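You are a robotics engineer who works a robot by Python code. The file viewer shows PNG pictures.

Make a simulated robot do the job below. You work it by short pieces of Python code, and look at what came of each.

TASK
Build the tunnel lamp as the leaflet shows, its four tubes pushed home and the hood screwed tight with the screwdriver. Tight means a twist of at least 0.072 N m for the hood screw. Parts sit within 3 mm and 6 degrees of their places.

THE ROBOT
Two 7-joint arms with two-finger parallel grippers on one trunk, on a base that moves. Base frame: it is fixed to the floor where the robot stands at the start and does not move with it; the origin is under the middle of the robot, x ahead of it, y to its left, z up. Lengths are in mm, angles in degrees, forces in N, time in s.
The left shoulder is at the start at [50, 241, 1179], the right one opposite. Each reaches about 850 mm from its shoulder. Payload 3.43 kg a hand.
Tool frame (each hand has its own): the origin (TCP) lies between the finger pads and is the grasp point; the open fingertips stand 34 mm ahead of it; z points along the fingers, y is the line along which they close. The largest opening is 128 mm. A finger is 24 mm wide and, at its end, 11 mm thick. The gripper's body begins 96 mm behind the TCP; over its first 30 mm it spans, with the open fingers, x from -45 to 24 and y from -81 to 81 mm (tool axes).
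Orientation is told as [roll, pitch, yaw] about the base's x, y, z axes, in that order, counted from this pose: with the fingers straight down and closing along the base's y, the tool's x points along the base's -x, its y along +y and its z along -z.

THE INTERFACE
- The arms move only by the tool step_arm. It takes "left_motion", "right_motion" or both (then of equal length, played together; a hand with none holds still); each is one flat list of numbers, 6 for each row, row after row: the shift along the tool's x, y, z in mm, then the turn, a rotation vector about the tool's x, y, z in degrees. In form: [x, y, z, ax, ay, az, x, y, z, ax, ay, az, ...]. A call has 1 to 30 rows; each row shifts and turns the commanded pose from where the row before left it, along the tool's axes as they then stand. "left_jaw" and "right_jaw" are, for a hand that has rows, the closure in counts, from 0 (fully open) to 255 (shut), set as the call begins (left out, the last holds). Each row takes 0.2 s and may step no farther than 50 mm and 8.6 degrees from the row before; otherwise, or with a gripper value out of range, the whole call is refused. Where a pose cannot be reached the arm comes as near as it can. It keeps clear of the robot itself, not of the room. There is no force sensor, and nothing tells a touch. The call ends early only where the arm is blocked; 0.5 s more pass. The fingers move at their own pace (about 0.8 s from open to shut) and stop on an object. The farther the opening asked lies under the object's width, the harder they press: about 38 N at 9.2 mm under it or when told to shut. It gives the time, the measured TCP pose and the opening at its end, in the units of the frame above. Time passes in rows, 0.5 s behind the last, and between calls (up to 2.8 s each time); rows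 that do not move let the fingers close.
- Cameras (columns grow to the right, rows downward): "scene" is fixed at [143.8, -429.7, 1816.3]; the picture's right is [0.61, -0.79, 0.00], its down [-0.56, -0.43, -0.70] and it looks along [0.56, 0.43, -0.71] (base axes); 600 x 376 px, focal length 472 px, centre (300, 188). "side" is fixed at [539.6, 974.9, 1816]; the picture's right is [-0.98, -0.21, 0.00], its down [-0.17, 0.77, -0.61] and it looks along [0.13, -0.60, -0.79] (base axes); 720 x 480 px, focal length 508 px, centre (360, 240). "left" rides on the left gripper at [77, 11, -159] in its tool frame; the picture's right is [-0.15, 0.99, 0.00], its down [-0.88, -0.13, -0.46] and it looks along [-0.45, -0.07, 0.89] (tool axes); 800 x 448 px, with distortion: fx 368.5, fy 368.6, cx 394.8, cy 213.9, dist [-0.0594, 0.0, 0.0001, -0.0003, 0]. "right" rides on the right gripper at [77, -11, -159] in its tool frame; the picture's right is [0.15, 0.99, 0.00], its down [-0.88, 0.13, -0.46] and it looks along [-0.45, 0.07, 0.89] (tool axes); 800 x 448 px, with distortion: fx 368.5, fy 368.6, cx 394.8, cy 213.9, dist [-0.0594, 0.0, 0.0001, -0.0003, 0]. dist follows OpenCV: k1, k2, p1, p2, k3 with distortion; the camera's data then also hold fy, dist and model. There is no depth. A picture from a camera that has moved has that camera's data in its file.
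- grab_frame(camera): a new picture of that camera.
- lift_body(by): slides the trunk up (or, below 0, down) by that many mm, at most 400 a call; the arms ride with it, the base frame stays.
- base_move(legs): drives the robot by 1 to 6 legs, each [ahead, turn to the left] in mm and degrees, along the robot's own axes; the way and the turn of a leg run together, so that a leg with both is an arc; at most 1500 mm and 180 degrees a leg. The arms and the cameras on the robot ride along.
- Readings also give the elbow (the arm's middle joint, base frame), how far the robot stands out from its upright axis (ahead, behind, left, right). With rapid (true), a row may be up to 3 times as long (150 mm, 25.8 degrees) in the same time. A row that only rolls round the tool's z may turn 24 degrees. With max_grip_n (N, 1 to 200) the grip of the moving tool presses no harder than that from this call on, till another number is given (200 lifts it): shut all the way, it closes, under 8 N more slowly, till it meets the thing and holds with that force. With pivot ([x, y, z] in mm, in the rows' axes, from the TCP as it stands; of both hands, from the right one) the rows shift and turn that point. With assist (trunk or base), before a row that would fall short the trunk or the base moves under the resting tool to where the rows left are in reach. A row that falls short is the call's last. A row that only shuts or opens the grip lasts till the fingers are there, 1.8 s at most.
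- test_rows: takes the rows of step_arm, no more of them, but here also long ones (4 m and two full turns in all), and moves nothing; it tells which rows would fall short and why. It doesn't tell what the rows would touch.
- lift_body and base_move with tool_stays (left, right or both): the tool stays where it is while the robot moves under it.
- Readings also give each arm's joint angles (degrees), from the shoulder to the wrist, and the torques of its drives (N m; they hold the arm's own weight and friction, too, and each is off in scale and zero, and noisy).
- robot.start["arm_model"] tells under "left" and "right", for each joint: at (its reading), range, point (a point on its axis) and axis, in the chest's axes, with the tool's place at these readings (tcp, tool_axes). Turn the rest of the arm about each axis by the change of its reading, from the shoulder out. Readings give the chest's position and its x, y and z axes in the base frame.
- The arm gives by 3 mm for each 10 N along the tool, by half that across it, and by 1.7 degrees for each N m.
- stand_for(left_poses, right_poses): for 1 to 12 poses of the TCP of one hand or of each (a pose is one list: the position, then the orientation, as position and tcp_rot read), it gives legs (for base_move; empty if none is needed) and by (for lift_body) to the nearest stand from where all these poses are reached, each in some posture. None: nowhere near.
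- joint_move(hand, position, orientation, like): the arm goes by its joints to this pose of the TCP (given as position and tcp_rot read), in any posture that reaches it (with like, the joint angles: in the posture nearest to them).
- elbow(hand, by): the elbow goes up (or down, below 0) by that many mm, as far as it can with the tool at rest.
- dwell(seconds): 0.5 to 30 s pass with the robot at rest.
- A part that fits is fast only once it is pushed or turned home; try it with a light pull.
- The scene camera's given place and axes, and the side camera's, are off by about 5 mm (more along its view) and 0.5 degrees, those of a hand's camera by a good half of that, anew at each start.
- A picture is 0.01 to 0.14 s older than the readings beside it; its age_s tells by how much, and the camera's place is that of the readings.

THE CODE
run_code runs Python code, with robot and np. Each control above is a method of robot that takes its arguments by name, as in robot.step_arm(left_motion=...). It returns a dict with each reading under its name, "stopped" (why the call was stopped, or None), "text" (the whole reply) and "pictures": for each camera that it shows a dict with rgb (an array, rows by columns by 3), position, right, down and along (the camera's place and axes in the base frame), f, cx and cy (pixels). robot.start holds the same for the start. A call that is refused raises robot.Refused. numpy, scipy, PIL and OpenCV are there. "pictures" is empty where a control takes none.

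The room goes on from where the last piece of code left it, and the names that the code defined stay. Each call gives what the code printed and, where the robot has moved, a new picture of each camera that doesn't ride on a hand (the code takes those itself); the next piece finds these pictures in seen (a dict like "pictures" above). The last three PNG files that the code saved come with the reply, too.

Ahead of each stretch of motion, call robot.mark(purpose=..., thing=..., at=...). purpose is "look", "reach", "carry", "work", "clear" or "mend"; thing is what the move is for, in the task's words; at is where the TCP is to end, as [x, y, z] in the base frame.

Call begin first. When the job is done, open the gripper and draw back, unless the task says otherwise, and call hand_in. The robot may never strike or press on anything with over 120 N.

Request:
begin()

```text
The code runs in /workdir/runs/start0.
clock: 0.0
left_position: [259.6, 560.2, 1140.0]
left_tcp_rot: [0.0, -0.1, 0.0]
left_grip_width: 128.1
left_joint angles: [109.4, 4.4, 68.7, 98.5, 67.2, 105.5, 70.4]
left_joint torques: [9.76, -1.72, -5.43, -2.54, 0.02, -0.05, -0.01]
left_elbow: [336.0, 283.3, 1289.2]
right_position: [304.6, -18.1, 1167.5]
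right_tcp_rot: [0.0, 0.0, 0.1]
right_grip_width: 128.1
right_joint angles: [110.2, 13.6, -67.2, 104.4, -62.5, 109.9, -80.3]
right_joint torques: [11.48, 1.46, 4.41, -1.85, 0.1, 0.11, -0.07]
right_elbow: [333.8, -298.5, 1292.8]
trunk travel left (down, up): [-350.0, 51.0]
robot x, y, heading: [-1.4, 2.2, -0.0]
stands out: [404.0, 280.0, 641.0, 356.0]
chest position: [-0.1, -0.0, 1178.7]
chest axes: [[1.0, 0.0, 0.0], [0.0, 1.0, 0.0], [0.0, 0.0, 1.0]]
at 0 s; pictures: scene, side
```

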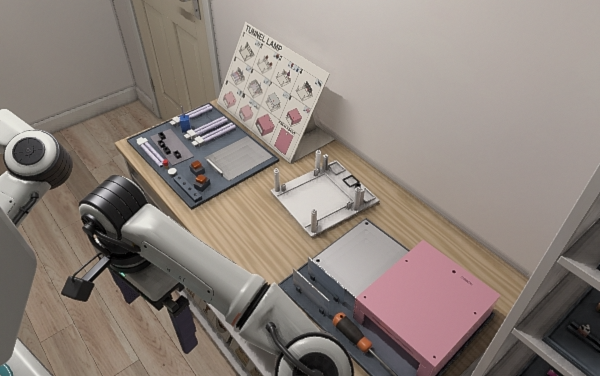

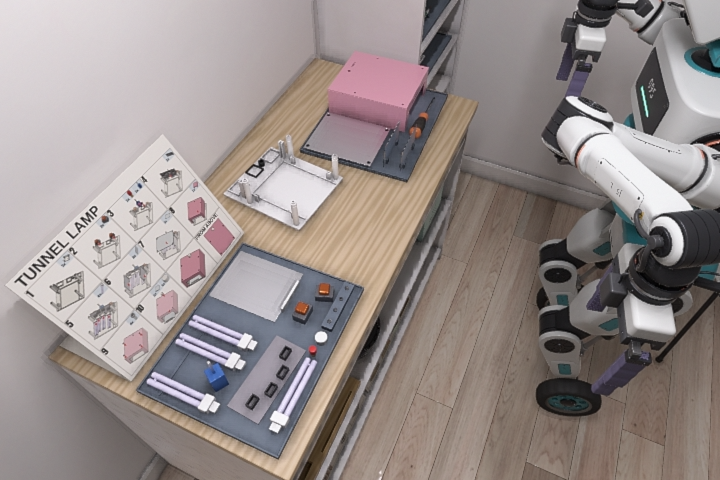

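```python
import numpy as np, cv2, os
from PIL import Image
s=robot.start
print(s.keys())
for k,v in s.items():
    if k not in('pictures',): print(k, v)
for k,v in s['pictures'].items():
    print(k,{a:b for a,b in v.items() if a!='rgb'}, v['rgb'].shape)
print(os.getcwd(), os.listdir('.'))
print([m for m in dir(robot) if not m.startswith('_')])
def up(img,box,sc,name):
    x0,y0,x1,y1=box
    Image.fromarray(img[y0:y1,x0:x1]).resize((int((x1-x0)*sc),int((y1-y0)*sc)),Image.BICUBIC).save(name)
up(s['pictures']['side']['rgb'],(0,120,260,400),4,'a.png')
up(s['pictures']['side']['rgb'],(120,220,380,480),4,'b.png')
up(s['pictures']['side']['rgb'],(200,30,480,250),4,'c.png')
```

```text
dict_keys(['stopped', 'text', 'clock', 'left_position', 'left_tcp_rot', 'left_grip_width', 'left_joint angles', 'left_joint torques', 'left_elbow', 'right_position', 'right_tcp_rot', 'right_grip_width', 'right_joint angles', 'right_joint torques', 'right_elbow', 'trunk travel left (down, up)', 'robot x, y, heading', 'stands out', 'chest position', 'chest axes', 'pictures', 'arm_model'])
stopped None
text clock: 0.0
left_position: [259.6, 560.2, 1140.0]
left_tcp_rot: [0.0, -0.1, 0.0]
left_grip_width: 128.1
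left_joint angles: [109.4, 4.4, 68.7, 98.5, 67.2, 105.5, 70.4]
left_joint torques: [9.76, -1.72, -5.43, -2.54, 0.02, -0.05, -0.01]
left_elbow: [336.0, 283.3, 1289.2]
right_position: [304.6, -18.1, 1167.5]
right_tcp_rot: [0.0, 0.0, 0.1]
right_grip_width: 128.1
right_joint angles: [110.2, 13.6, -67.2, 104.4, -62.5, 109.9, -80.3]
right_joint torques: [11.48, 1.46, 4.41, -1.85, 0.1, 0.11, -0.07]
right_elbow: [333.8, -298.5, 1292.8]
trunk travel left (down, up): [-350.0, 51.0]
robot x, y, heading: [-1.4, 2.2, -0.0]
stands out: [404.0, 280.0, 641.0, 356.0]
chest position: [-0.1, -0.0, 1178.7]
chest axes: [[1.0, 0.0, 0.0], [0.0, 1.0, 0.0], [0.0, 0.0, 1.0]]
clock 0.0
left_position [259.6, 560.2, 1140.0]
left_tcp_rot [0.0, -0.1, 0.0]
left_grip_width 128.1
left_joint angles [109.4, 4.4, 68.7, 98.5, 67.2, 105.5, 70.4]
left_joint torques [9.76, -1.72, -5.43, -2.54, 0.02, -0.05, -0.01]
left_elbow [336.0, 283.3, 1289.2]
right_position [304.6, -18.1, 1167.5]
right_tcp_rot [0.0, 0.0, 0.1]
right_grip_width 128.1
right_joint angles [110.2, 13.6, -67.2, 104.4, -62.5, 109.9, -80.3]
right_joint torques [11.48, 1.46, 4.41, -1.85, 0.1, 0.11, -0.07]
right_elbow [333.8, -298.5, 1292.8]
trunk travel left (down, up) [-350.0, 51.0]
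robot x, y, heading [-1.4, 2.2, -0.0]
stands out [404.0, 280.0, 641.0, 356.0]
chest position [-0.1, -0.0, 1178.7]
chest axes [[1.0, 0.0, 0.0], [0.0, 1.0, 0.0], [0.0, 0.0, 1.0]]
arm_model {'left': {'at': [109.43, 4.38, 68.68, 98.48, 67.2, 105.5, 70.35], 'range': [[-66.0, 170.0], [-23.0, 147.0], [-147.0, 147.0], [2.0, 144.0], [-164.0, 164.0], [-115.0, 115.0], [-172.0, 172.0]], 'point': [[50.0, 176.8, 0.0], [50.0, 241.2, 0.0], [137.4, 248.3, 30.9], [337.7, 283.4, 109.2], [324.6, 374.8, 142.3], [258.4, 559.9, 196.8], [258.5, 559.9, 141.8]], 'axis': [[0.0, -1.0, 0.0], [-0.3327, 0.0, 0.943], [-0.9403, -0.0764, -0.3317], [-0.2837, -0.3626, 0.8877], [0.3247, -0.9074, -0.2668], [-0.9417, -0.3365, -0.0018], [-0.0019, -0.0001, 1.0]], 'slides': [False, False, False, False, False, False, False], 'tcp': [258.8, 559.9, -39.2], 'tool_axes': [[-1.0, -0.0002, -0.0019], [-0.0002, 1.0, 0.0001], [0.0019, 0.0001, -1.0]]}, 'right': {'at': [110.24, 13.61, -67.24, 104.36, -62.53, 109.93, -80.27], 'range': [[-66.0, 170.0], [-23.0, 147.0], [-147.0, 147.0], [2.0, 144.0], [-164.0, 164.0], [-115.0, 115.0], [-172.0, 172.0]], 'point': [[50.0, -176.7, 0.0], [50.0, -241.1, 0.0], [134.8, -263.0, 31.3], [334.1, -296.2, 113.0], [336.9, -207.3, 154.4], [304.5, -18.3, 224.0], [304.6, -18.3, 169.0]], 'axis': [[0.0, -1.0, 0.0], [0.3459, 0.0, -0.9383], [0.9119, -0.2352, 0.3362], [-0.4043, -0.376, 0.8337], [-0.1586, 0.9266, 0.341], [-0.9857, -0.1684, -0.0007], [0.0007, 0.0002, -1.0]], 'slides': [False, False, False, False, False, False, False], 'tcp': [304.7, -18.2, -12.0], 'tool_axes': [[-1.0, 0.0007, -0.0007], [0.0007, 1.0, 0.0002], [0.0007, 0.0002, -1.0]]}}
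scene {'position': array([ 143.8, -429.7, 1816.3]), 'right': array([ 0.6113, -0.7914,  0.    ]), 'down': array([-0.5615, -0.4337, -0.7047]), 'along': array([ 0.5577,  0.4308, -0.7095]), 'f': 472.1, 'cx': 300.0, 'cy': 188.0, 'age_s': 0.052} (376, 600, 3)
right {'position': array([ 228.1,  -29.3, 1325.3]), 'right': array([-1.469e-01,  9.891e-01, -7.000e-04]), 'down': array([0.8803, 0.131 , 0.4559]), 'along': array([ 0.4511,  0.0663, -0.89  ]), 'f': 368.5, 'cx': 394.8, 'cy': 213.9, 'fy': 368.6, 'dist': array([-0.0594,  0.    ,  0.0001, -0.0003,  0.    ]), 'model': 'radial', 'age_s': 0.049} (448, 800, 3)
left {'position': array([ 181.4,  571.4, 1297.6]), 'right': array([1.457e-01, 9.894e-01, 5.000e-04]), 'down': array([ 0.8792, -0.1297,  0.4585]), 'along': array([ 0.4537, -0.0663, -0.8887]), 'f': 368.5, 'cx': 394.8, 'cy': 213.9, 'fy': 368.6, 'dist': array([-0.0594,  0.    ,  0.0001, -0.0003,  0.    ]), 'model': 'radial', 'age_s': 0.03} (448, 800, 3)
side {'position': array([ 539.6,  974.9, 1816. ]), 'right': array([-0.9773, -0.2119,  0.    ]), 'down': array([-0.1679,  0.7742, -0.6103]), 'along': array([ 0.1293, -0.5964, -0.7922]), 'f': 508.4, 'cx': 360.0, 'cy': 240.0, 'age_s': 0.041} (480, 720, 3)
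/workdir/runs/start0 ['now.json', '.link', '.new', '.mark', '.shown', 'printed.txt', 'pics']
['Refused', 'start']
at 0 s; pictures: a.png, b.png, c.png
```

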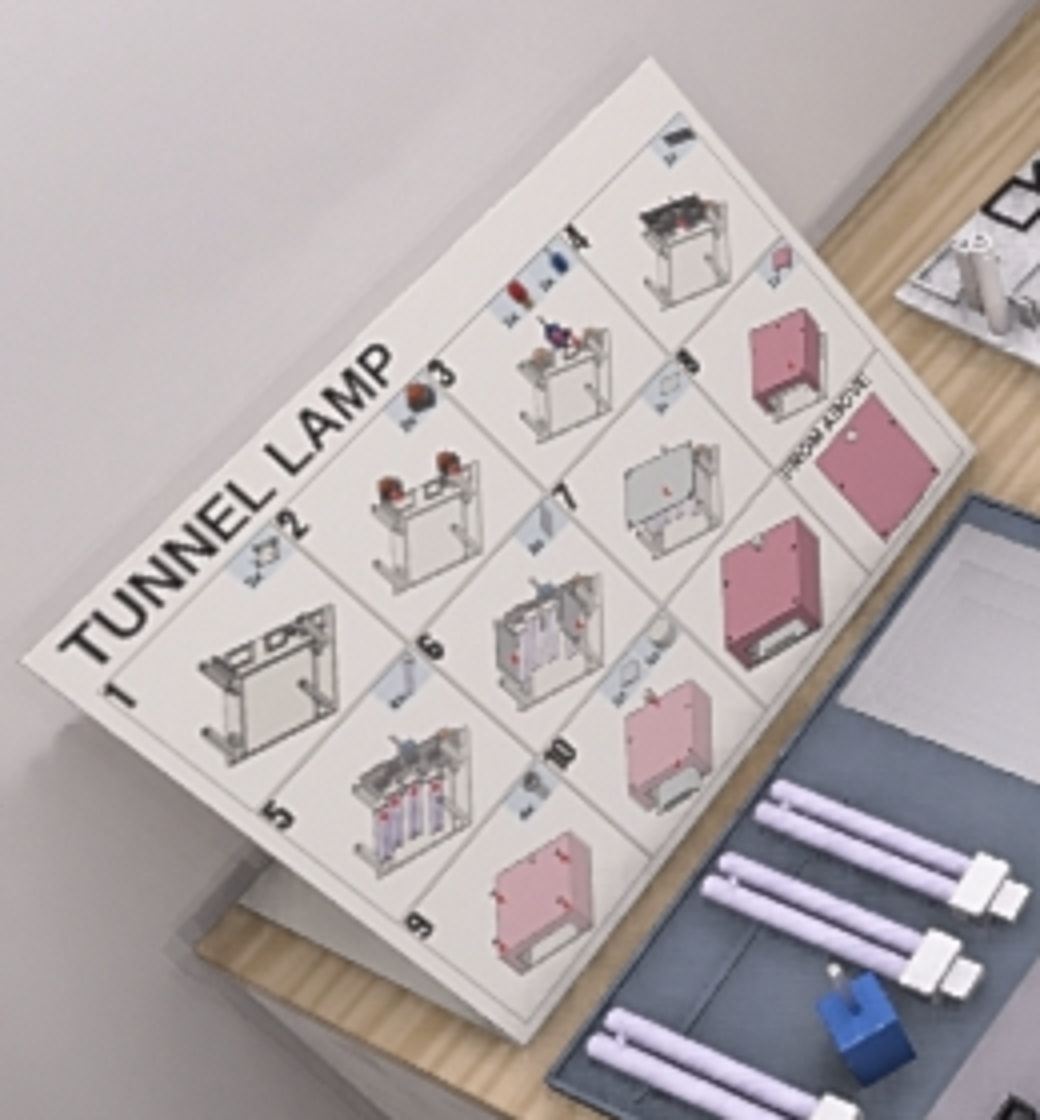

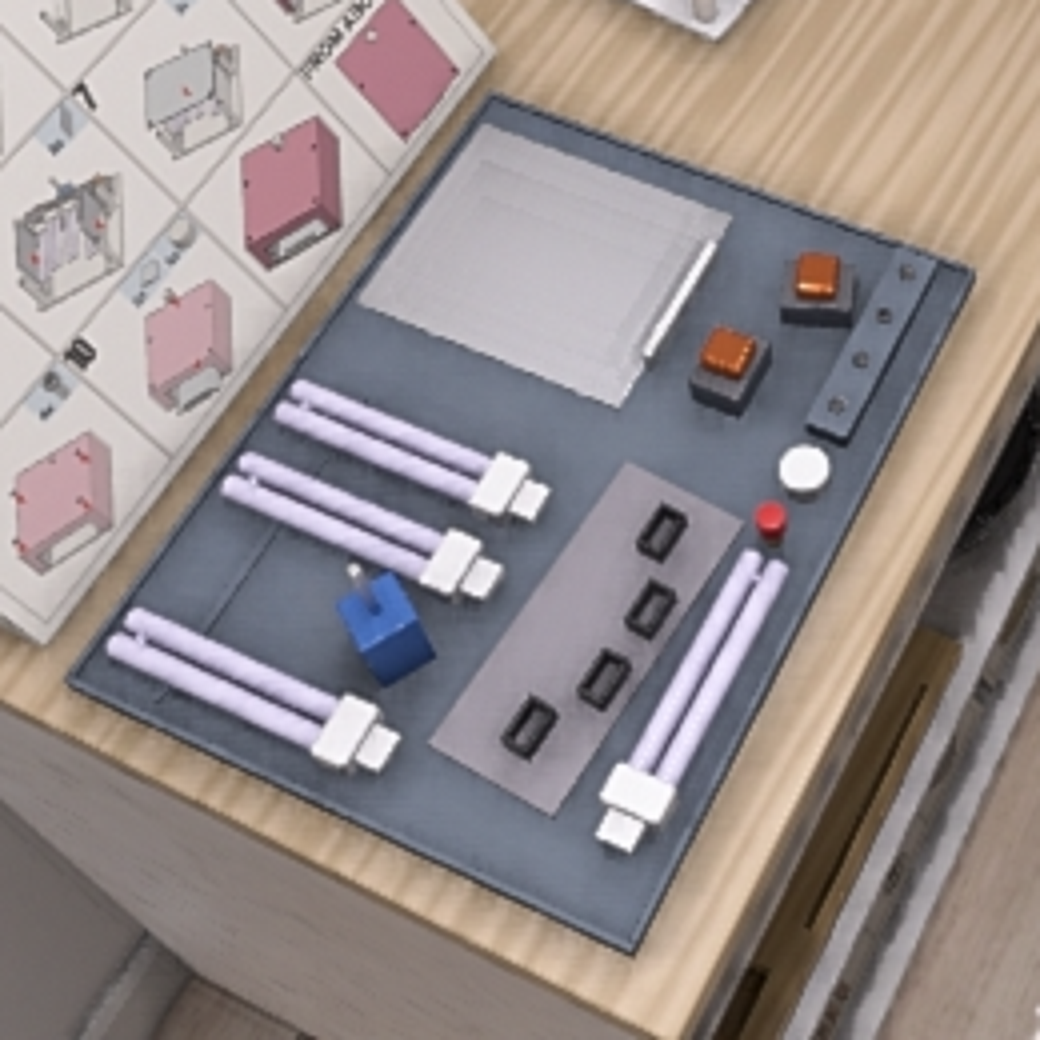

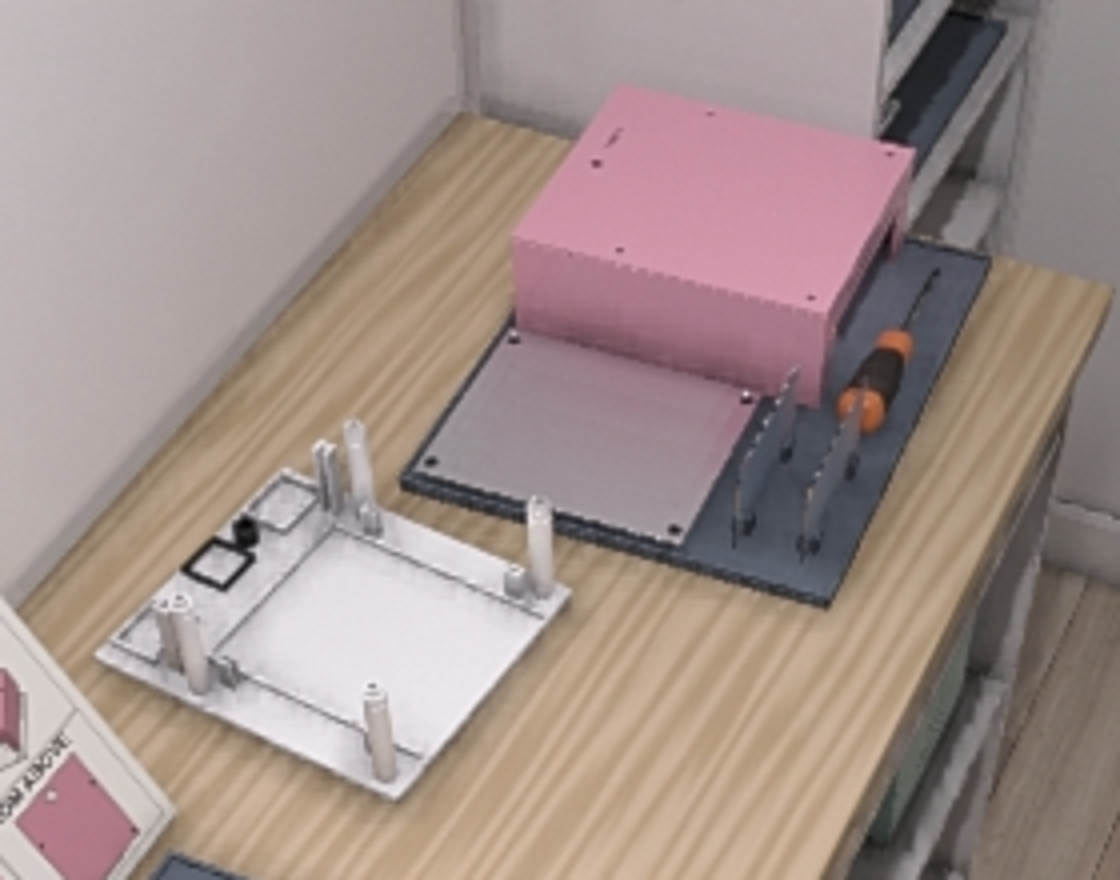

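```python
Image.fromarray(s['pictures']['left']['rgb']).save('a.png')
Image.fromarray(s['pictures']['right']['rgb']).save('b.png')
up(s['pictures']['scene']['rgb'],(110,10,400,250),4,'c.png')
print(os.listdir('pics')); print(open('now.json').read()[:500])
```

```text
['001_scene.png', '000_scene.png', '000_left.json', '000_left.png', '000_scene.json', '001_side.png', '001_side.json', '000_right.png', '000_side.json', '001_scene.json', '000_right.json', '000_side.png']
{"scene": "pics/001_scene", "side": "pics/001_side"}
at 0 s; pictures: a.png, b.png, c.png
```

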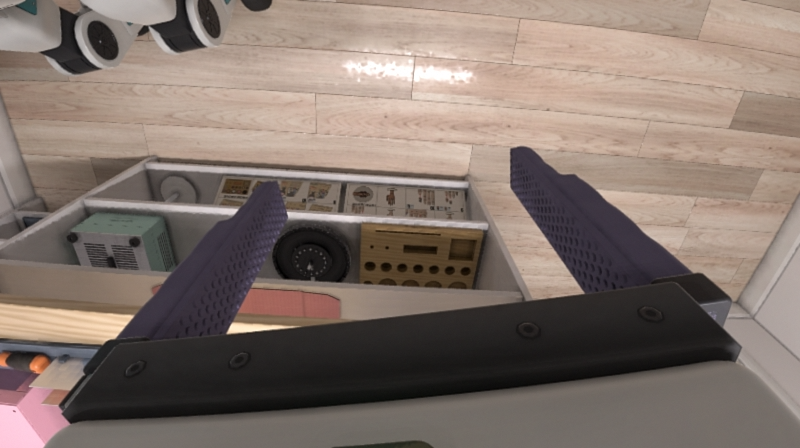

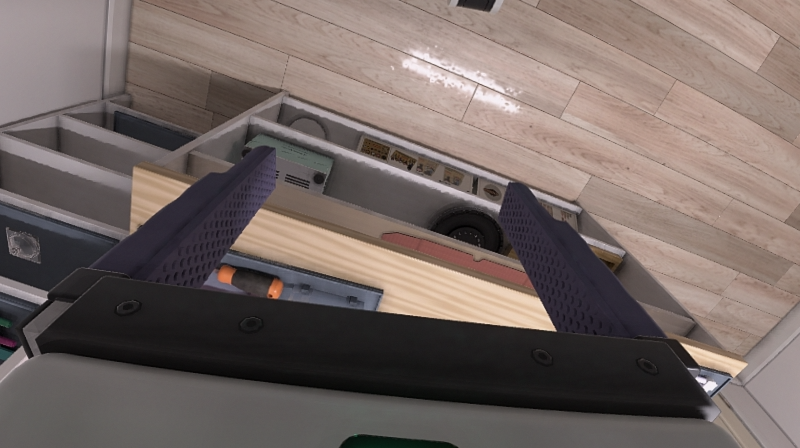

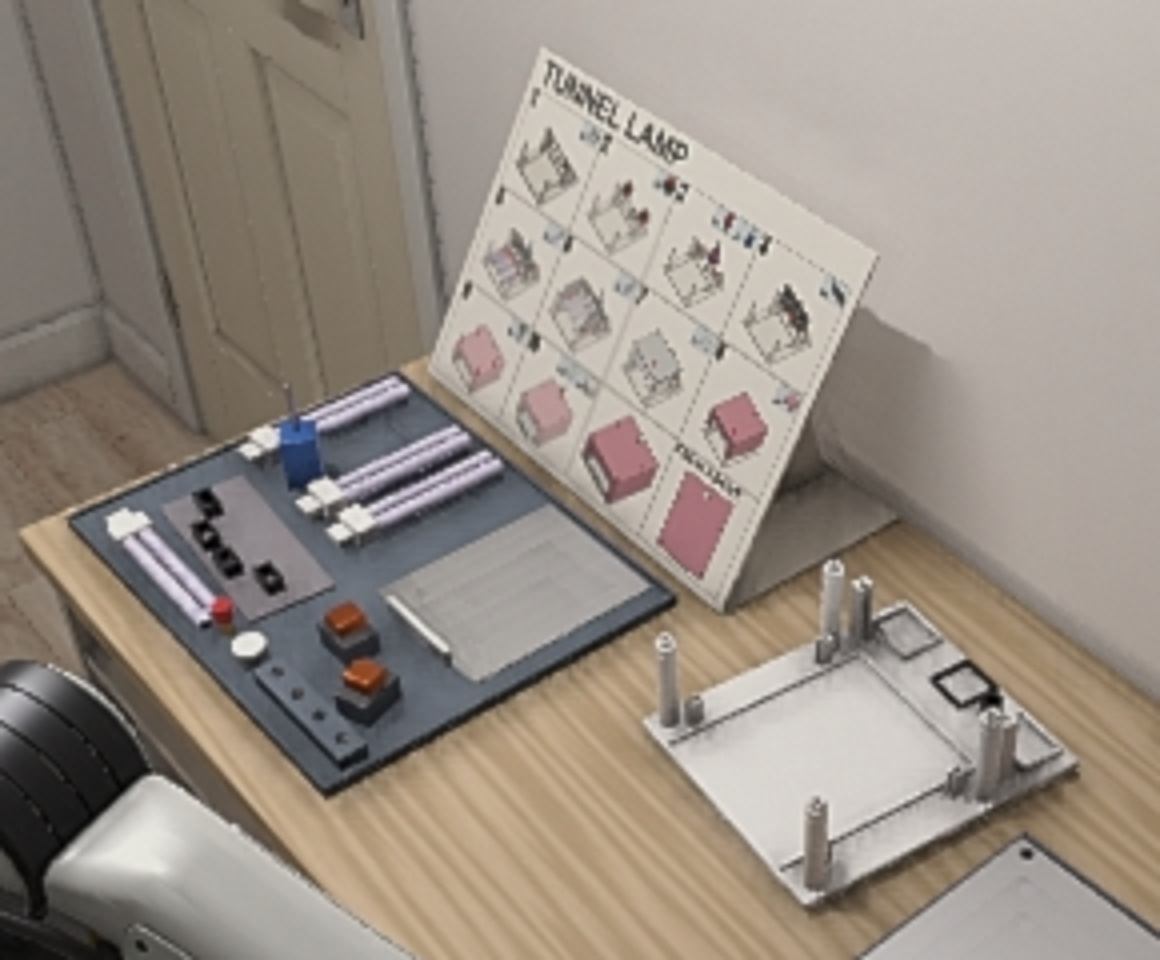

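```python
from scipy.spatial.transform import Rotation as Rot
from scipy.optimize import least_squares
np.set_printoptions(precision=1,suppress=True,linewidth=160)
def ray(c,u,v):
    if 'dist' in c and c['dist'] is not None:
        K=np.array([[c['f'],0,c['cx']],[0,c.get('fy',c['f']),c['cy']],[0,0,1.]])
        x,y=cv2.undistortPointsIter(np.array([[[u,v]]],float),K,np.array(c['dist'],float),None,None,(3,50,1e-9))[0,0]
    else:
        x,y=(u-c['cx'])/c['f'],(v-c['cy'])/c['f']
    d=x*np.array(c['right'])+y*np.array(c['down'])+np.array(c['along'])
    return np.array(c['position'],float),d/np.linalg.norm(d)
def proj(c,P):
    P=np.atleast_2d(np.array(P,float))-np.array(c['position'])
    x=P@np.array(c['right']);y=P@np.array(c['down']);z=P@np.array(c['along'])
    x=x/z;y=y/z
    if 'dist' in c and c['dist'] is not None:
        k1,k2,p1,p2,k3=c['dist'];r2=x*x+y*y;g=1+k1*r2+k2*r2**2+k3*r2**3
        x,y=x*g+2*p1*x*y+p2*(r2+2*x*x),y*g+p1*(r2+2*y*y)+2*p2*x*y
    return np.stack([c['cx']+c['f']*x,c['cy']+c.get('fy',c['f'])*y],1)
def onz(c,u,v,z):
    o,d=ray(c,u,v);return o+d*(z-o[2])/d[2]
def tri(*obs):
    A=np.zeros((3,3));b=np.zeros(3);rs=[]
    for c,u,v in obs:
        o,d=ray(c,u,v);M=np.eye(3)-np.outer(d,d);A+=M;b+=M@o;rs.append((o,M))
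    p=np.linalg.solve(A,b)
    return p,[round(float(np.linalg.norm(M@(p-o))),1) for o,M in rs]
SC=s['pictures']['scene'];SD=s['pictures']['side']
def sc(u,v): return (SC,110+(u+.5)/4-.5,10+(v+.5)/4-.5)
def sa(u,v): return (SD,0+(u+.5)/4-.5,120+(v+.5)/4-.5)
def sb(u,v): return (SD,120+(u+.5)/4-.5,220+(v+.5)/4-.5)
def sdc(u,v): return (SD,200+(u+.5)/4-.5,30+(v+.5)/4-.5)
pts={'trayL near-right':(sc(328,795),sb(975,272)),'trayL far-right':(sc(677,600),sb(493,95)),'trayL near-left':(sc(68,516),sb(635,952)),'trayL far-left':(sc(400,372),sb(68,683)),
'leaf TL':(sc(542,46),sa(20,660)),'leaf TR':(sc(878,257),sa(650,57)),'leaf BR':(sc(724,610),sa(975,455)),'leaf BL':(sc(428,370),sa(525,1043)),
'post NL':(sc(666,640),sdc(374,690)),'post NR':(sc(816,803),sdc(539,502)),'post FL':(sc(833,567),sdc(181,600)),'post FR':(sc(990,715),sdc(354,427)),
'base NL':(sc(643,722),sdc(396,797)),'base NR':(sc(808,905),sdc(571,592)),'base FL':(sc(908,602),sdc(96,655)),'base FR':(sc(1079,765),sdc(287,468)),
'knob':(sc(249,645),sb(804,468)),'red':(sc(221,605),sb(771,518)),'ballast1':(sc(345,617),sb(728,350)),'ballast2':(sc(366,673),sb(817,273)),'timer tip':(sc(287,386),sb(355,570)),
'table NL':(sc(20,530),sb(680,1040)),
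}
for k,v in pts.items(): print(k,*tri(*v))
up(SC['rgb'],(260,190,540,376),4,'a.png')
```

```text
trayL near-right [666.3 363.1 828.4] [2.3, 2.3]
trayL far-right [979.5 300.4 826.7] [0.8, 0.8]
trayL near-left [745.  757.4 831.9] [5.2, 5.2]
trayL far-left [1062.2  694.1  825.2] [3.7, 3.7]
leaf TL [1231.8  645.  1083.7] [1.2, 1.2]
leaf TR [1138.3  231.9 1084. ] [0.9, 0.9]
leaf BR [993.4 266.4 822.7] [3.1, 3.1]
leaf BL [1082.4  677.6  824.4] [2.3, 2.3]
post NL [868.5 216.2 912.7] [1.8, 1.8]
post NR [809.8  40.7 914.2] [0.3, 0.3]
post FL [1005.5  170.2  912. ] [0.4, 0.4]
post FR [947.1  -4.  913.1] [0.3, 0.3]
base NL [857.4 231.6 831.4] [0.5, 0.5]
base NR [793.4  34.1 830.4] [1.3, 1.3]
base FL [1086.8  154.7  827.9] [1.1, 1.1]
base FR [1018.4  -42.5  829.4] [0.6, 0.6]
knob [727.2 510.6 843.8] [2.4, 2.4]
red [734.7 547.6 857.8] [3.3, 3.3]
ballast1 [781.7 460.  861.3] [2.2, 2.2]
ballast2 [747.7 402.8 862. ] [2.8, 2.8]
timer tip [904.5 643.2 921.8] [2.5, 2.5]
table NL [715.8 786.9 821.2] [5.5, 5.5]
at 0 s; pictures: a.png
```

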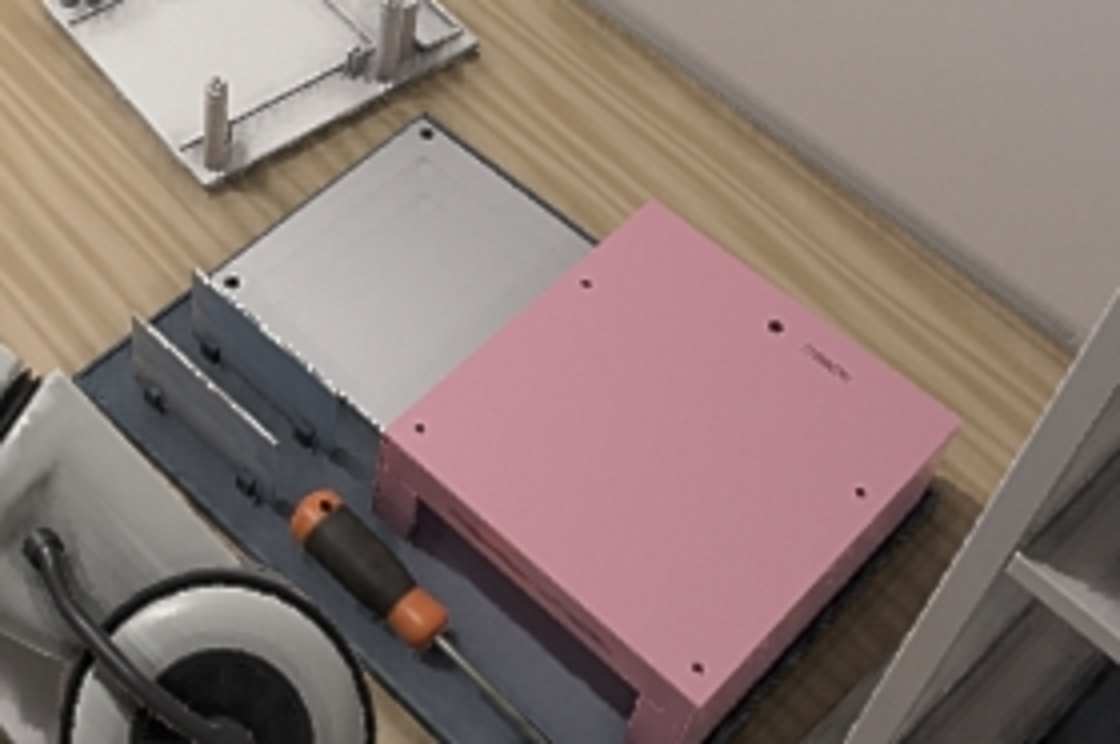

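```python
def rect(c,O,ex,ey,w,h,res,interp=cv2.INTER_CUBIC):
    xs=(np.arange(int(w*res))+.5)/res;ys=(np.arange(int(h*res))+.5)/res
    X,Y=np.meshgrid(xs,ys)
    P=np.array(O)[None]+X.reshape(-1,1)*np.array(ex)[None]+Y.reshape(-1,1)*np.array(ey)[None]
    uv=proj(c,P).astype(np.float32).reshape(X.shape+(2,))
    return cv2.remap(c['rgb'],uv[...,0],uv[...,1],interp)
TL,TR,BR,BL=[tri(*pts['leaf '+k])[0] for k in('TL','TR','BR','BL')]
ex=(TR-TL);W=np.linalg.norm(ex);ex/=W;ey=BL-TL;H=np.linalg.norm(ey);ey/=H
print(W,H,ex*100,ey*100,np.cross(ey,ex)*100)
Image.fromarray(rect(SD,TL,ex,ey,W,H,3.2)).save('a.png')
def top(c,x0,x1,y0,y1,z,res,grid=50):
    im=rect(c,[x1,y1,z],[0,-1,0],[-1,0,0],y1-y0,x1-x0,res).copy()
    if grid:
        for x in np.arange(np.ceil(x0/grid)*grid,x1,grid):
            cv2.putText(im,str(int(x)),(2,int((x1-x)*res)+4),0,.4,(255,255,0),1)
            for y in np.arange(np.ceil(y0/grid)*grid,y1,grid):
                cv2.drawMarker(im,(int((y1-y)*res),int((x1-x)*res)),(0,255,0),cv2.MARKER_CROSS,5,1)
        for y in np.arange(np.ceil(y0/grid)*grid,y1,grid):
            cv2.putText(im,str(int(y)),(int((y1-y)*res)-12,12),0,.4,(255,255,0),1)
    return im
Image.fromarray(top(SD,400,1250,-650,850,826,1.0,100)).save('b.png')
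Image.fromarray(top(SC,400,1250,-650,850,826,1.0,100)).save('c.png')
```

```text
423.5635152945777 301.0744434449724 [-22.1 -97.5   0.1] [-49.6  10.8 -86.1] [-84.   19.1  50.8]
at 0 s; pictures: a.png, b.png, c.png
```

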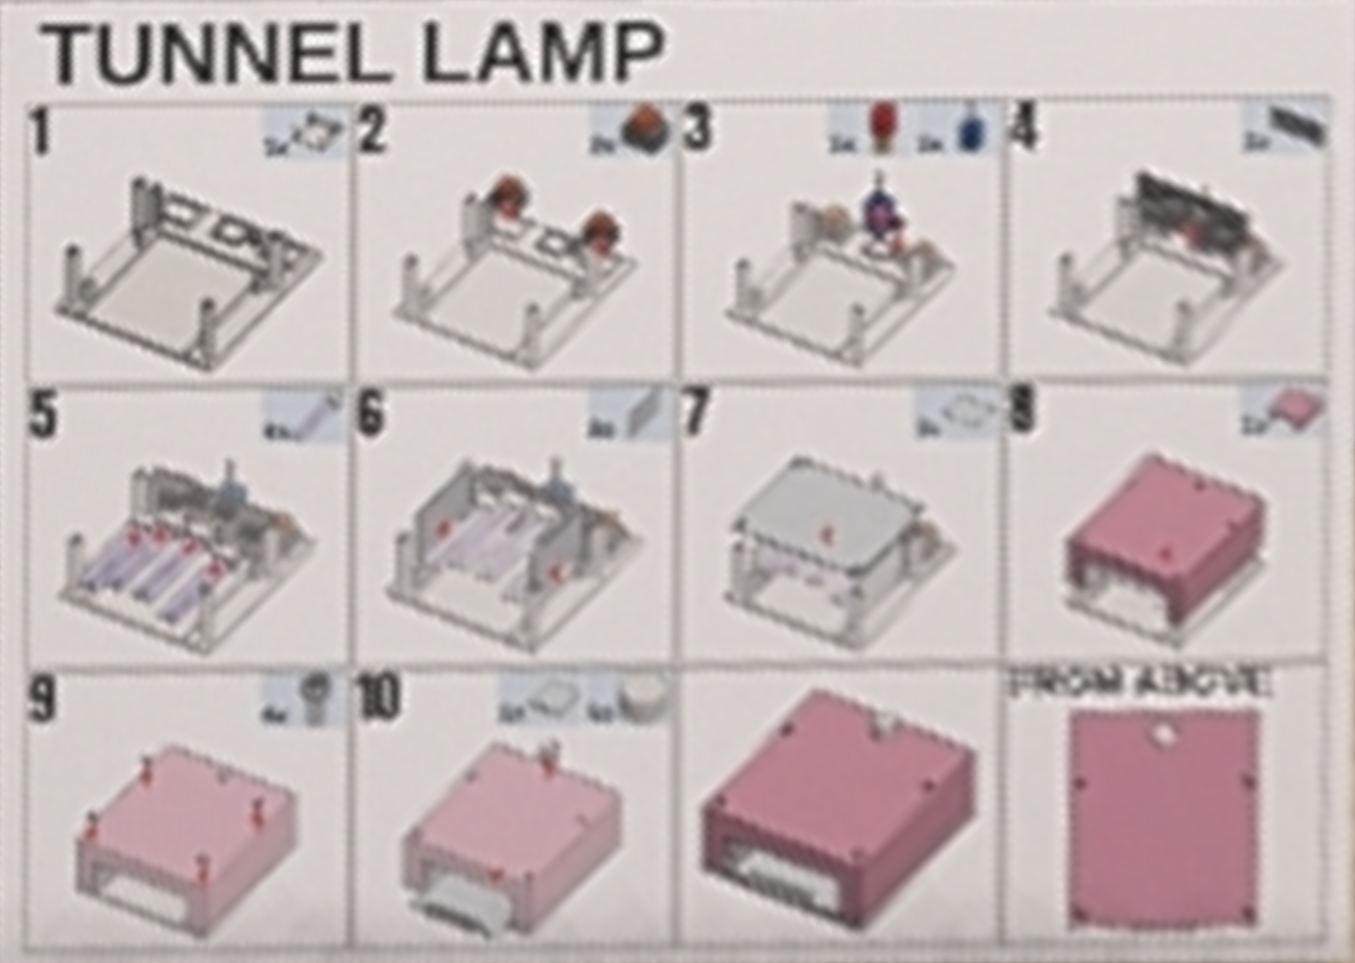

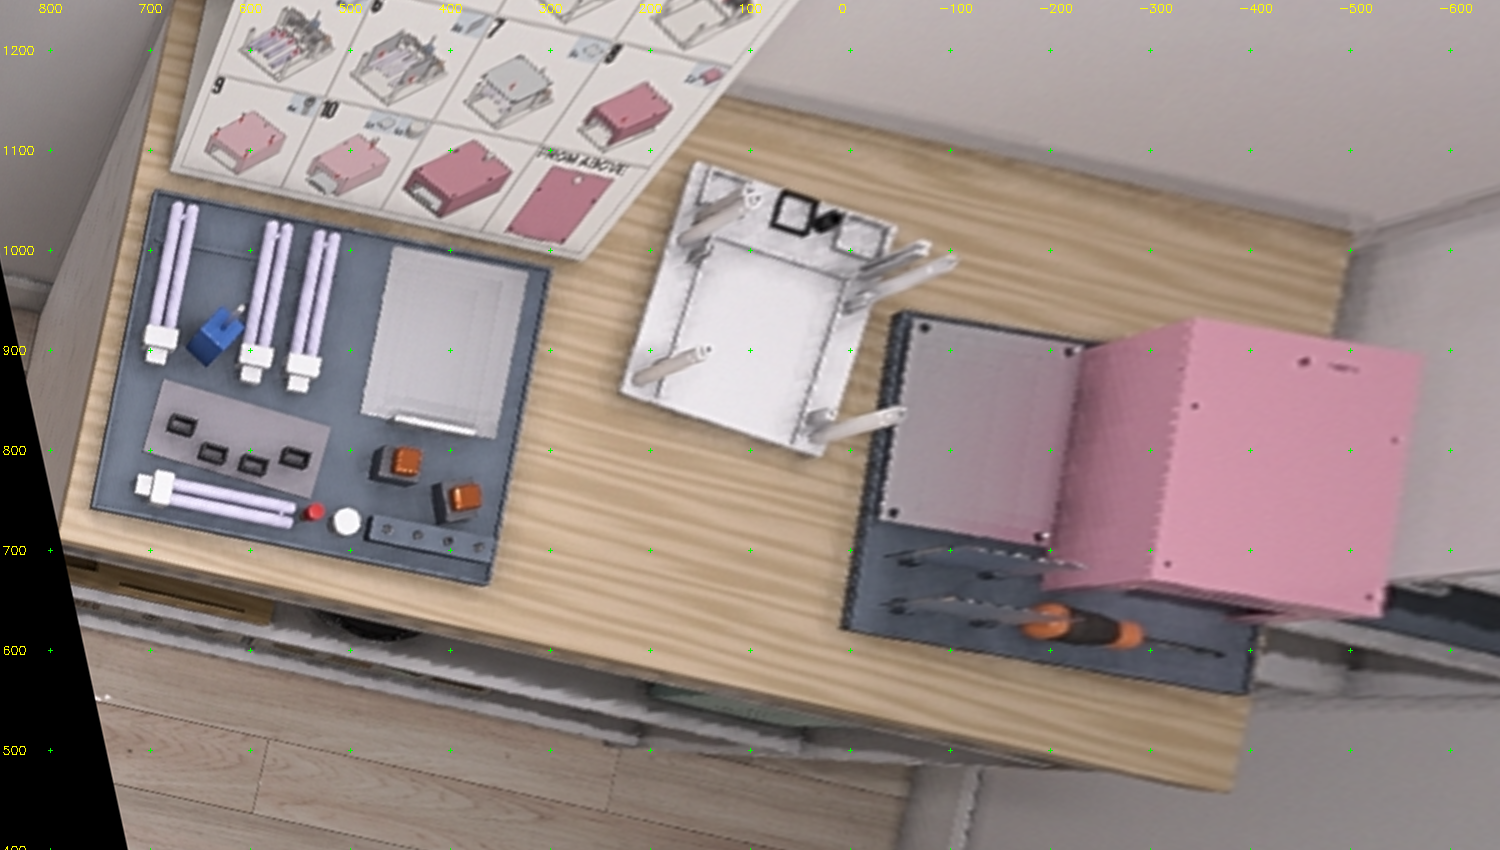

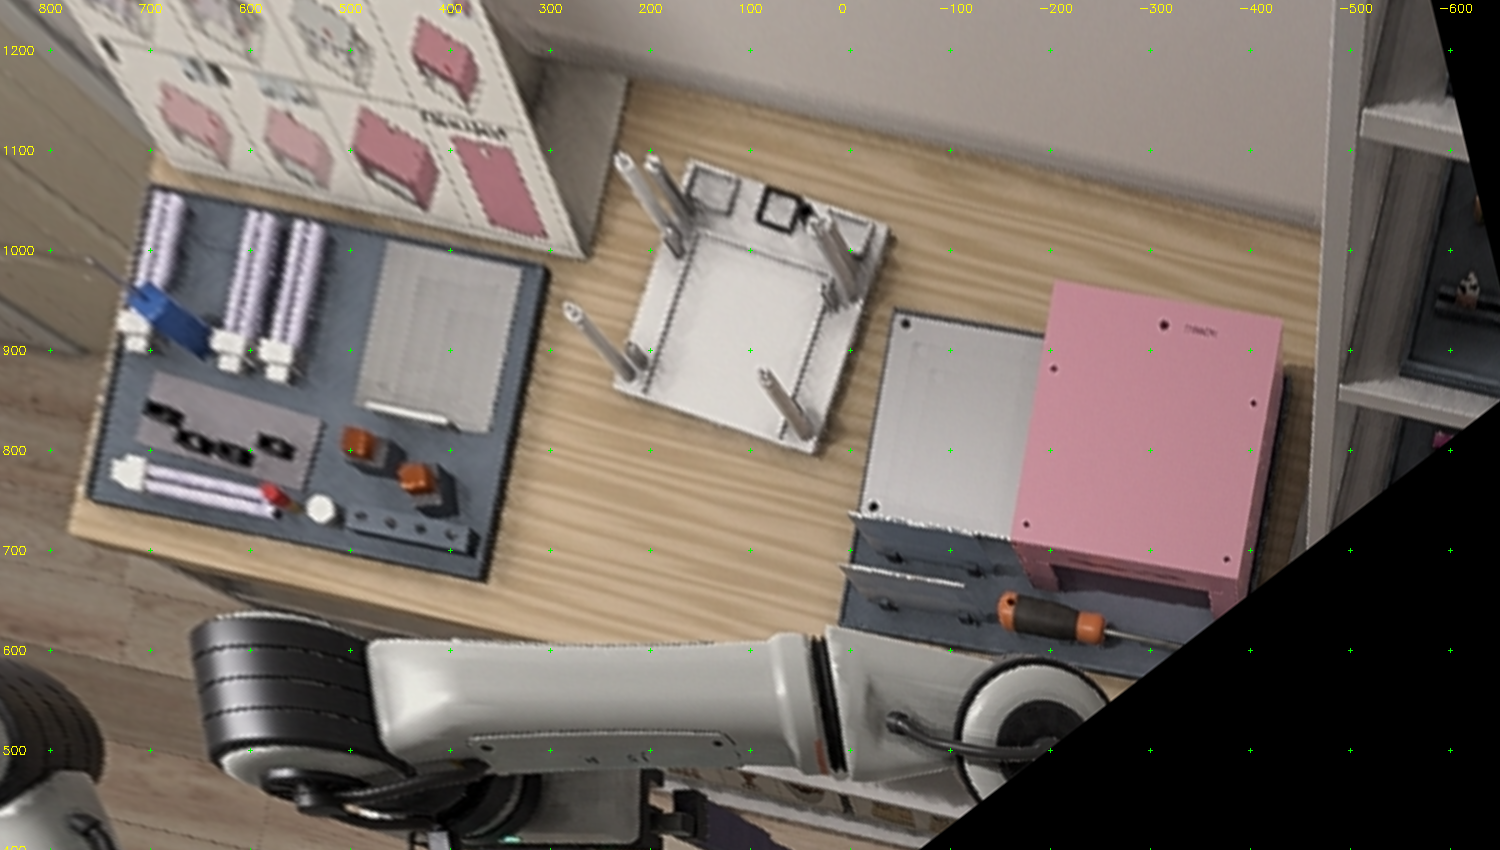

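```python
LC=s['pictures']['left'];RC=s['pictures']['right']
n=np.array([np.cos(np.radians(-12.6)),np.sin(np.radians(-12.6)),0]);l=np.array([-n[1],n[0],0])
for nm,o in {'shelf corner L':((LC,467,178),(RC,580,207)),'shelf corner R':((LC,157,158),(RC,285,91)),'lid':((LC,178,189),(RC,306,132))}.items():
    p,e=tri(*o);print(nm,p,e,p@n,p@l)
print(onz(SD,568,400,90),onz(SD,540,398,90),onz(SD,540,296,90))
up(SD['rgb'],(480,0,720,440),2.5,'a.png')
for P in ([1050,125,860],[1010,-10,860],[750,400,860],[900,640,880],[800,-290,900]):
    for arm in('left','right'):
        try:
            r=robot.stand_for(**{arm+'_poses':[P+[0,0,-15]]});print(P,arm,{k:v for k,v in r.items() if k not in('pictures',)})
        except Exception as e: print(P,arm,e)
```

```text
shelf corner L [713.4 756.9  77.1] [12.6, 12.6] 531.1326570087598 894.2864965214048
shelf corner R [ 480.4 -381.5   -5.8] [0.5, 0.5] 552.088177487279 -267.5438826522063
lid [ 584.2 -281.1   94.5] [3.5, 3.5] 631.4336897853476 -146.89856441309215
[-27.5 204.3  90. ] [ 66.9 217.6  90. ] [  67.2 -202.3   90. ]
[1050, 125, 860] left {'stopped': None, 'text': 'legs: [[0.0, 45.0], [424.3, 0.0], [0.0, -135.0]]\nby: -100.0', 'legs': [[0.0, 45.0], [424.3, 0.0], [0.0, -135.0]], 'by': -100.0}
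[1050, 125, 860] right {'stopped': None, 'text': 'legs: [[0.0, 45.0], [424.3, 0.0], [0.0, 15.0]]\nby: -100.0', 'legs': [[0.0, 45.0], [424.3, 0.0], [0.0, 15.0]], 'by': -100.0}
[1010, -10, 860] left {'stopped': None, 'text': 'legs: [[0.0, -18.4], [237.2, 0.0], [0.0, -41.6]]\nby: -100.0', 'legs': [[0.0, -18.4], [237.2, 0.0], [0.0, -41.6]], 'by': -100.0}
[1010, -10, 860] right {'stopped': None, 'text': 'legs: [[0.0, 45.0], [424.3, 0.0], [0.0, 15.0]]\nby: -100.0', 'legs': [[0.0, 45.0], [424.3, 0.0], [0.0, 15.0]], 'by': -100.0}
[750, 400, 860] left {'stopped': None, 'text': 'legs: [[0.0, 18.4], [237.2, 0.0], [0.0, -18.4]]\nby: 0.0', 'legs': [[0.0, 18.4], [237.2, 0.0], [0.0, -18.4]], 'by': 0.0}
[750, 400, 860] right {'stopped': None, 'text': 'legs: [[0.0, 51.3], [480.2, 0.0], [0.0, -51.3]]\nby: 0.0', 'legs': [[0.0, 51.3], [480.2, 0.0], [0.0, -51.3]], 'by': 0.0}
[900, 640, 880] left {'stopped': None, 'text': 'legs: [[0.0, 45.0], [424.3, 0.0], [0.0, -75.0]]\nby: 0.0', 'legs': [[0.0, 45.0], [424.3, 0.0], [0.0, -75.0]], 'by': 0.0}
[900, 640, 880] right {'stopped': None, 'text': 'legs: [[0.0, 58.0], [707.5, 0.0], [0.0, -43.0]]\nby: 0.0', 'legs': [[0.0, 58.0], [707.5, 0.0], [0.0, -43.0]], 'by': 0.0}
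[800, -290, 900] left {'stopped': None, 'text': 'legs: [[0.0, -45.0], [212.1, 0.0], [0.0, -15.0]]\nby: 0.0', 'legs': [[0.0, -45.0], [212.1, 0.0], [0.0, -15.0]], 'by': 0.0}
[800, -290, 900] right {'stopped': None, 'text': 'legs: [[225.0, 0.0], [0.0, 15.0]]\nby: 0.0', 'legs': [[225.0, 0.0], [0.0, 15.0]], 'by': 0.0}
at 0 s; pictures: scene, side, a.png
```

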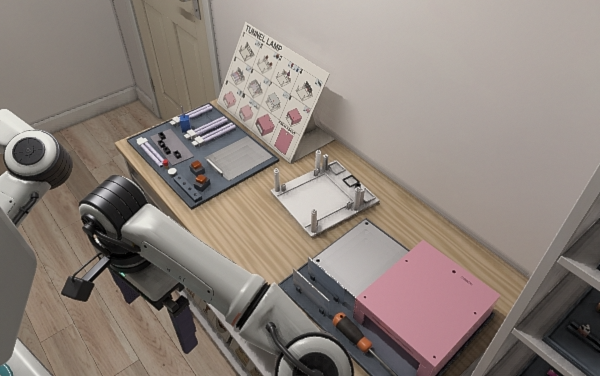

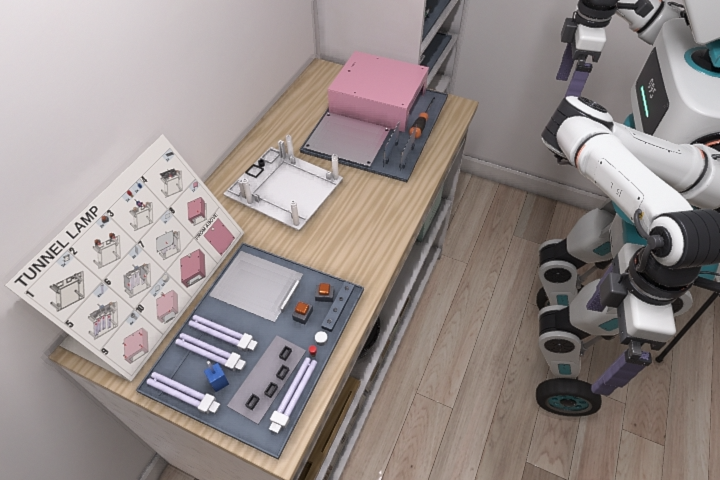

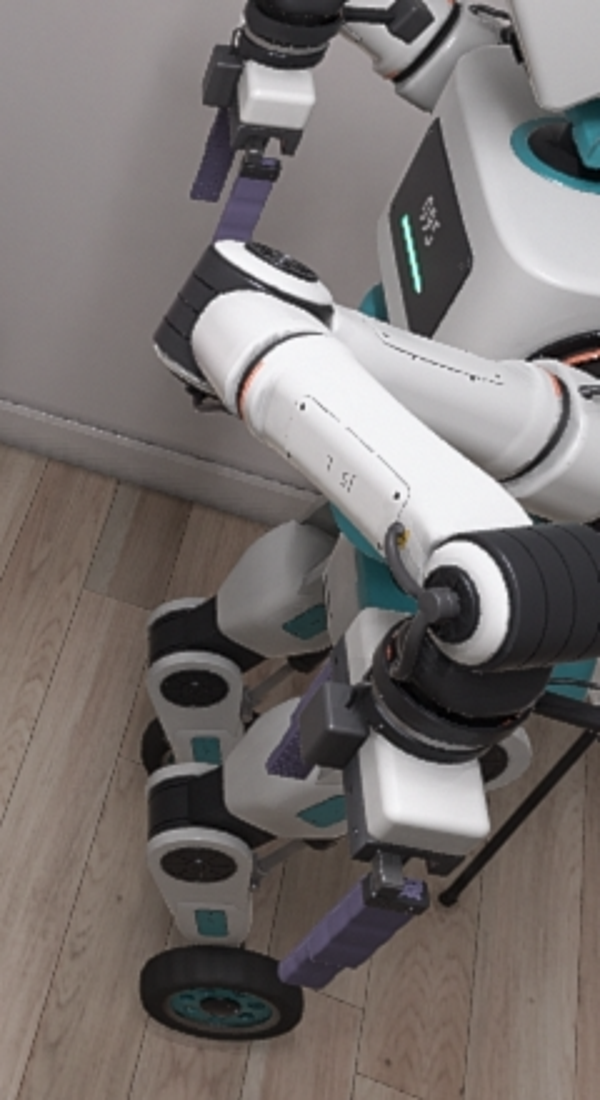

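```python
print(tri((LC,207,17),(SD,559.2,344.8)),tri((LC,101,42),(SD,558,274.4)))
def ony(c,u,v,y):
    o,d=ray(c,u,v);return o+d*(y-o[1])/d[1]
print('knee front',ony(SD,480+148/2.5,830/2.5,130),ony(SD,480+148/2.5,650/2.5,-120))
print('chest front',ony(SD,480+378/2.5,230/2.5,-60),ony(SD,480+400/2.5,250/2.5,0))
for uv in((480,176),(560,200),(600,212)):
    p=onz(SD,*uv,0);print('wall',p,p@n,p@l)
for uv in((0,135),(130,98),(215,100)):
    p=onz(SC,*uv,0);print('wallL',p,p@n,p@l)
AM=s['arm_model']
def fk(arm,q,full=False):
    m=AM[arm];R=np.eye(3);t=np.zeros(3);pts_=[];ax=[]
    for i in range(7):
        a=np.array(m['axis'][i]);a=a/np.linalg.norm(a);p=np.array(m['point'][i])
        pts_.append(R@p+t);ax.append(R@a)
        Ri=Rot.from_rotvec(a*np.radians(q[i]-m['at'][i])).as_matrix()
        t=R@(p-Ri@p)+t;R=R@Ri
    P=R@np.array(m['tcp'])+t;RR=R@np.array(m['tool_axes']).T
    return (P,RR,np.array(pts_),np.array(ax)) if full else (P,RR)
for arm in('left','right'):
    P,R,pp,ax=fk(arm,[0,0,0,0,0,0,0],True);print(arm,P,R,pp,ax,sep='\n')
up(LC['rgb'],(0,0,400,230),3,'a.png')
```

```text
(array([ 93. , 164.4, 390.4]), [3.2, 3.2]) (array([100.4, -77.1, 425.3]), [5.3, 5.3])
knee front [148.9 130.  379.7] [ 160.6 -120.   421. ]
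chest front [ 159.7  -60.  1135.7] [ 157.9    0.  1159.1]
wall [ 335.9 -913.5    0. ] 527.0812849579572 -818.1830050283459
wall [ -50.8 -832.5    0. ] 132.01201326268966 -823.5702612907054
wall [-233.2 -794.4    0. ] -54.26937994228995 -826.1104375939609
wallL [ 813.1 2400.8    0. ] 269.7559745384243 2520.352323560421
wallL [1547.9 2091.8    0. ] 1054.285351370906 2379.0416714309094
wallL [1878.9 1625.3    0. ] 1479.1127242472407 1996.054516490796
left
[  49.9  241.3 -846. ]
[[-1.  0.  0.]
 [ 0.  1.  0.]
 [-0.  0. -1.]]
[[  50.   176.8    0. ]
 [  50.   241.2    0. ]
 [  50.1  241.2  -93. ]
 [  70.   241.2 -310. ]
 [  50.   241.3 -406. ]
 [  49.9  241.3 -610. ]
 [  49.9  241.3 -665. ]]
[[ 0. -1.  0.]
 [ 1.  0.  0.]
 [-0. -0.  1.]
 [-0. -1. -0.]
 [-0. -0.  1.]
 [-0. -1. -0.]
 [-0. -0.  1.]]
right
[  49.8 -240.9 -846.1]
[[-1.  0. -0.]
 [ 0.  1.  0.]
 [ 0.  0. -1.]]
[[  50.  -176.7    0. ]
 [  50.  -241.1    0. ]
 [  50.  -241.1  -93. ]
 [  69.9 -241.1 -310. ]
 [  49.9 -241.  -406.1]
 [  49.9 -241.1 -610.1]
 [  49.9 -241.  -665.1]]
[[ 0. -1.  0.]
 [-1.  0.  0.]
 [-0.  0. -1.]
 [ 0. -1. -0.]
 [-0.  0. -1.]
 [-0. -1. -0.]
 [-0.  0. -1.]]
at 0 s; pictures: a.png
```

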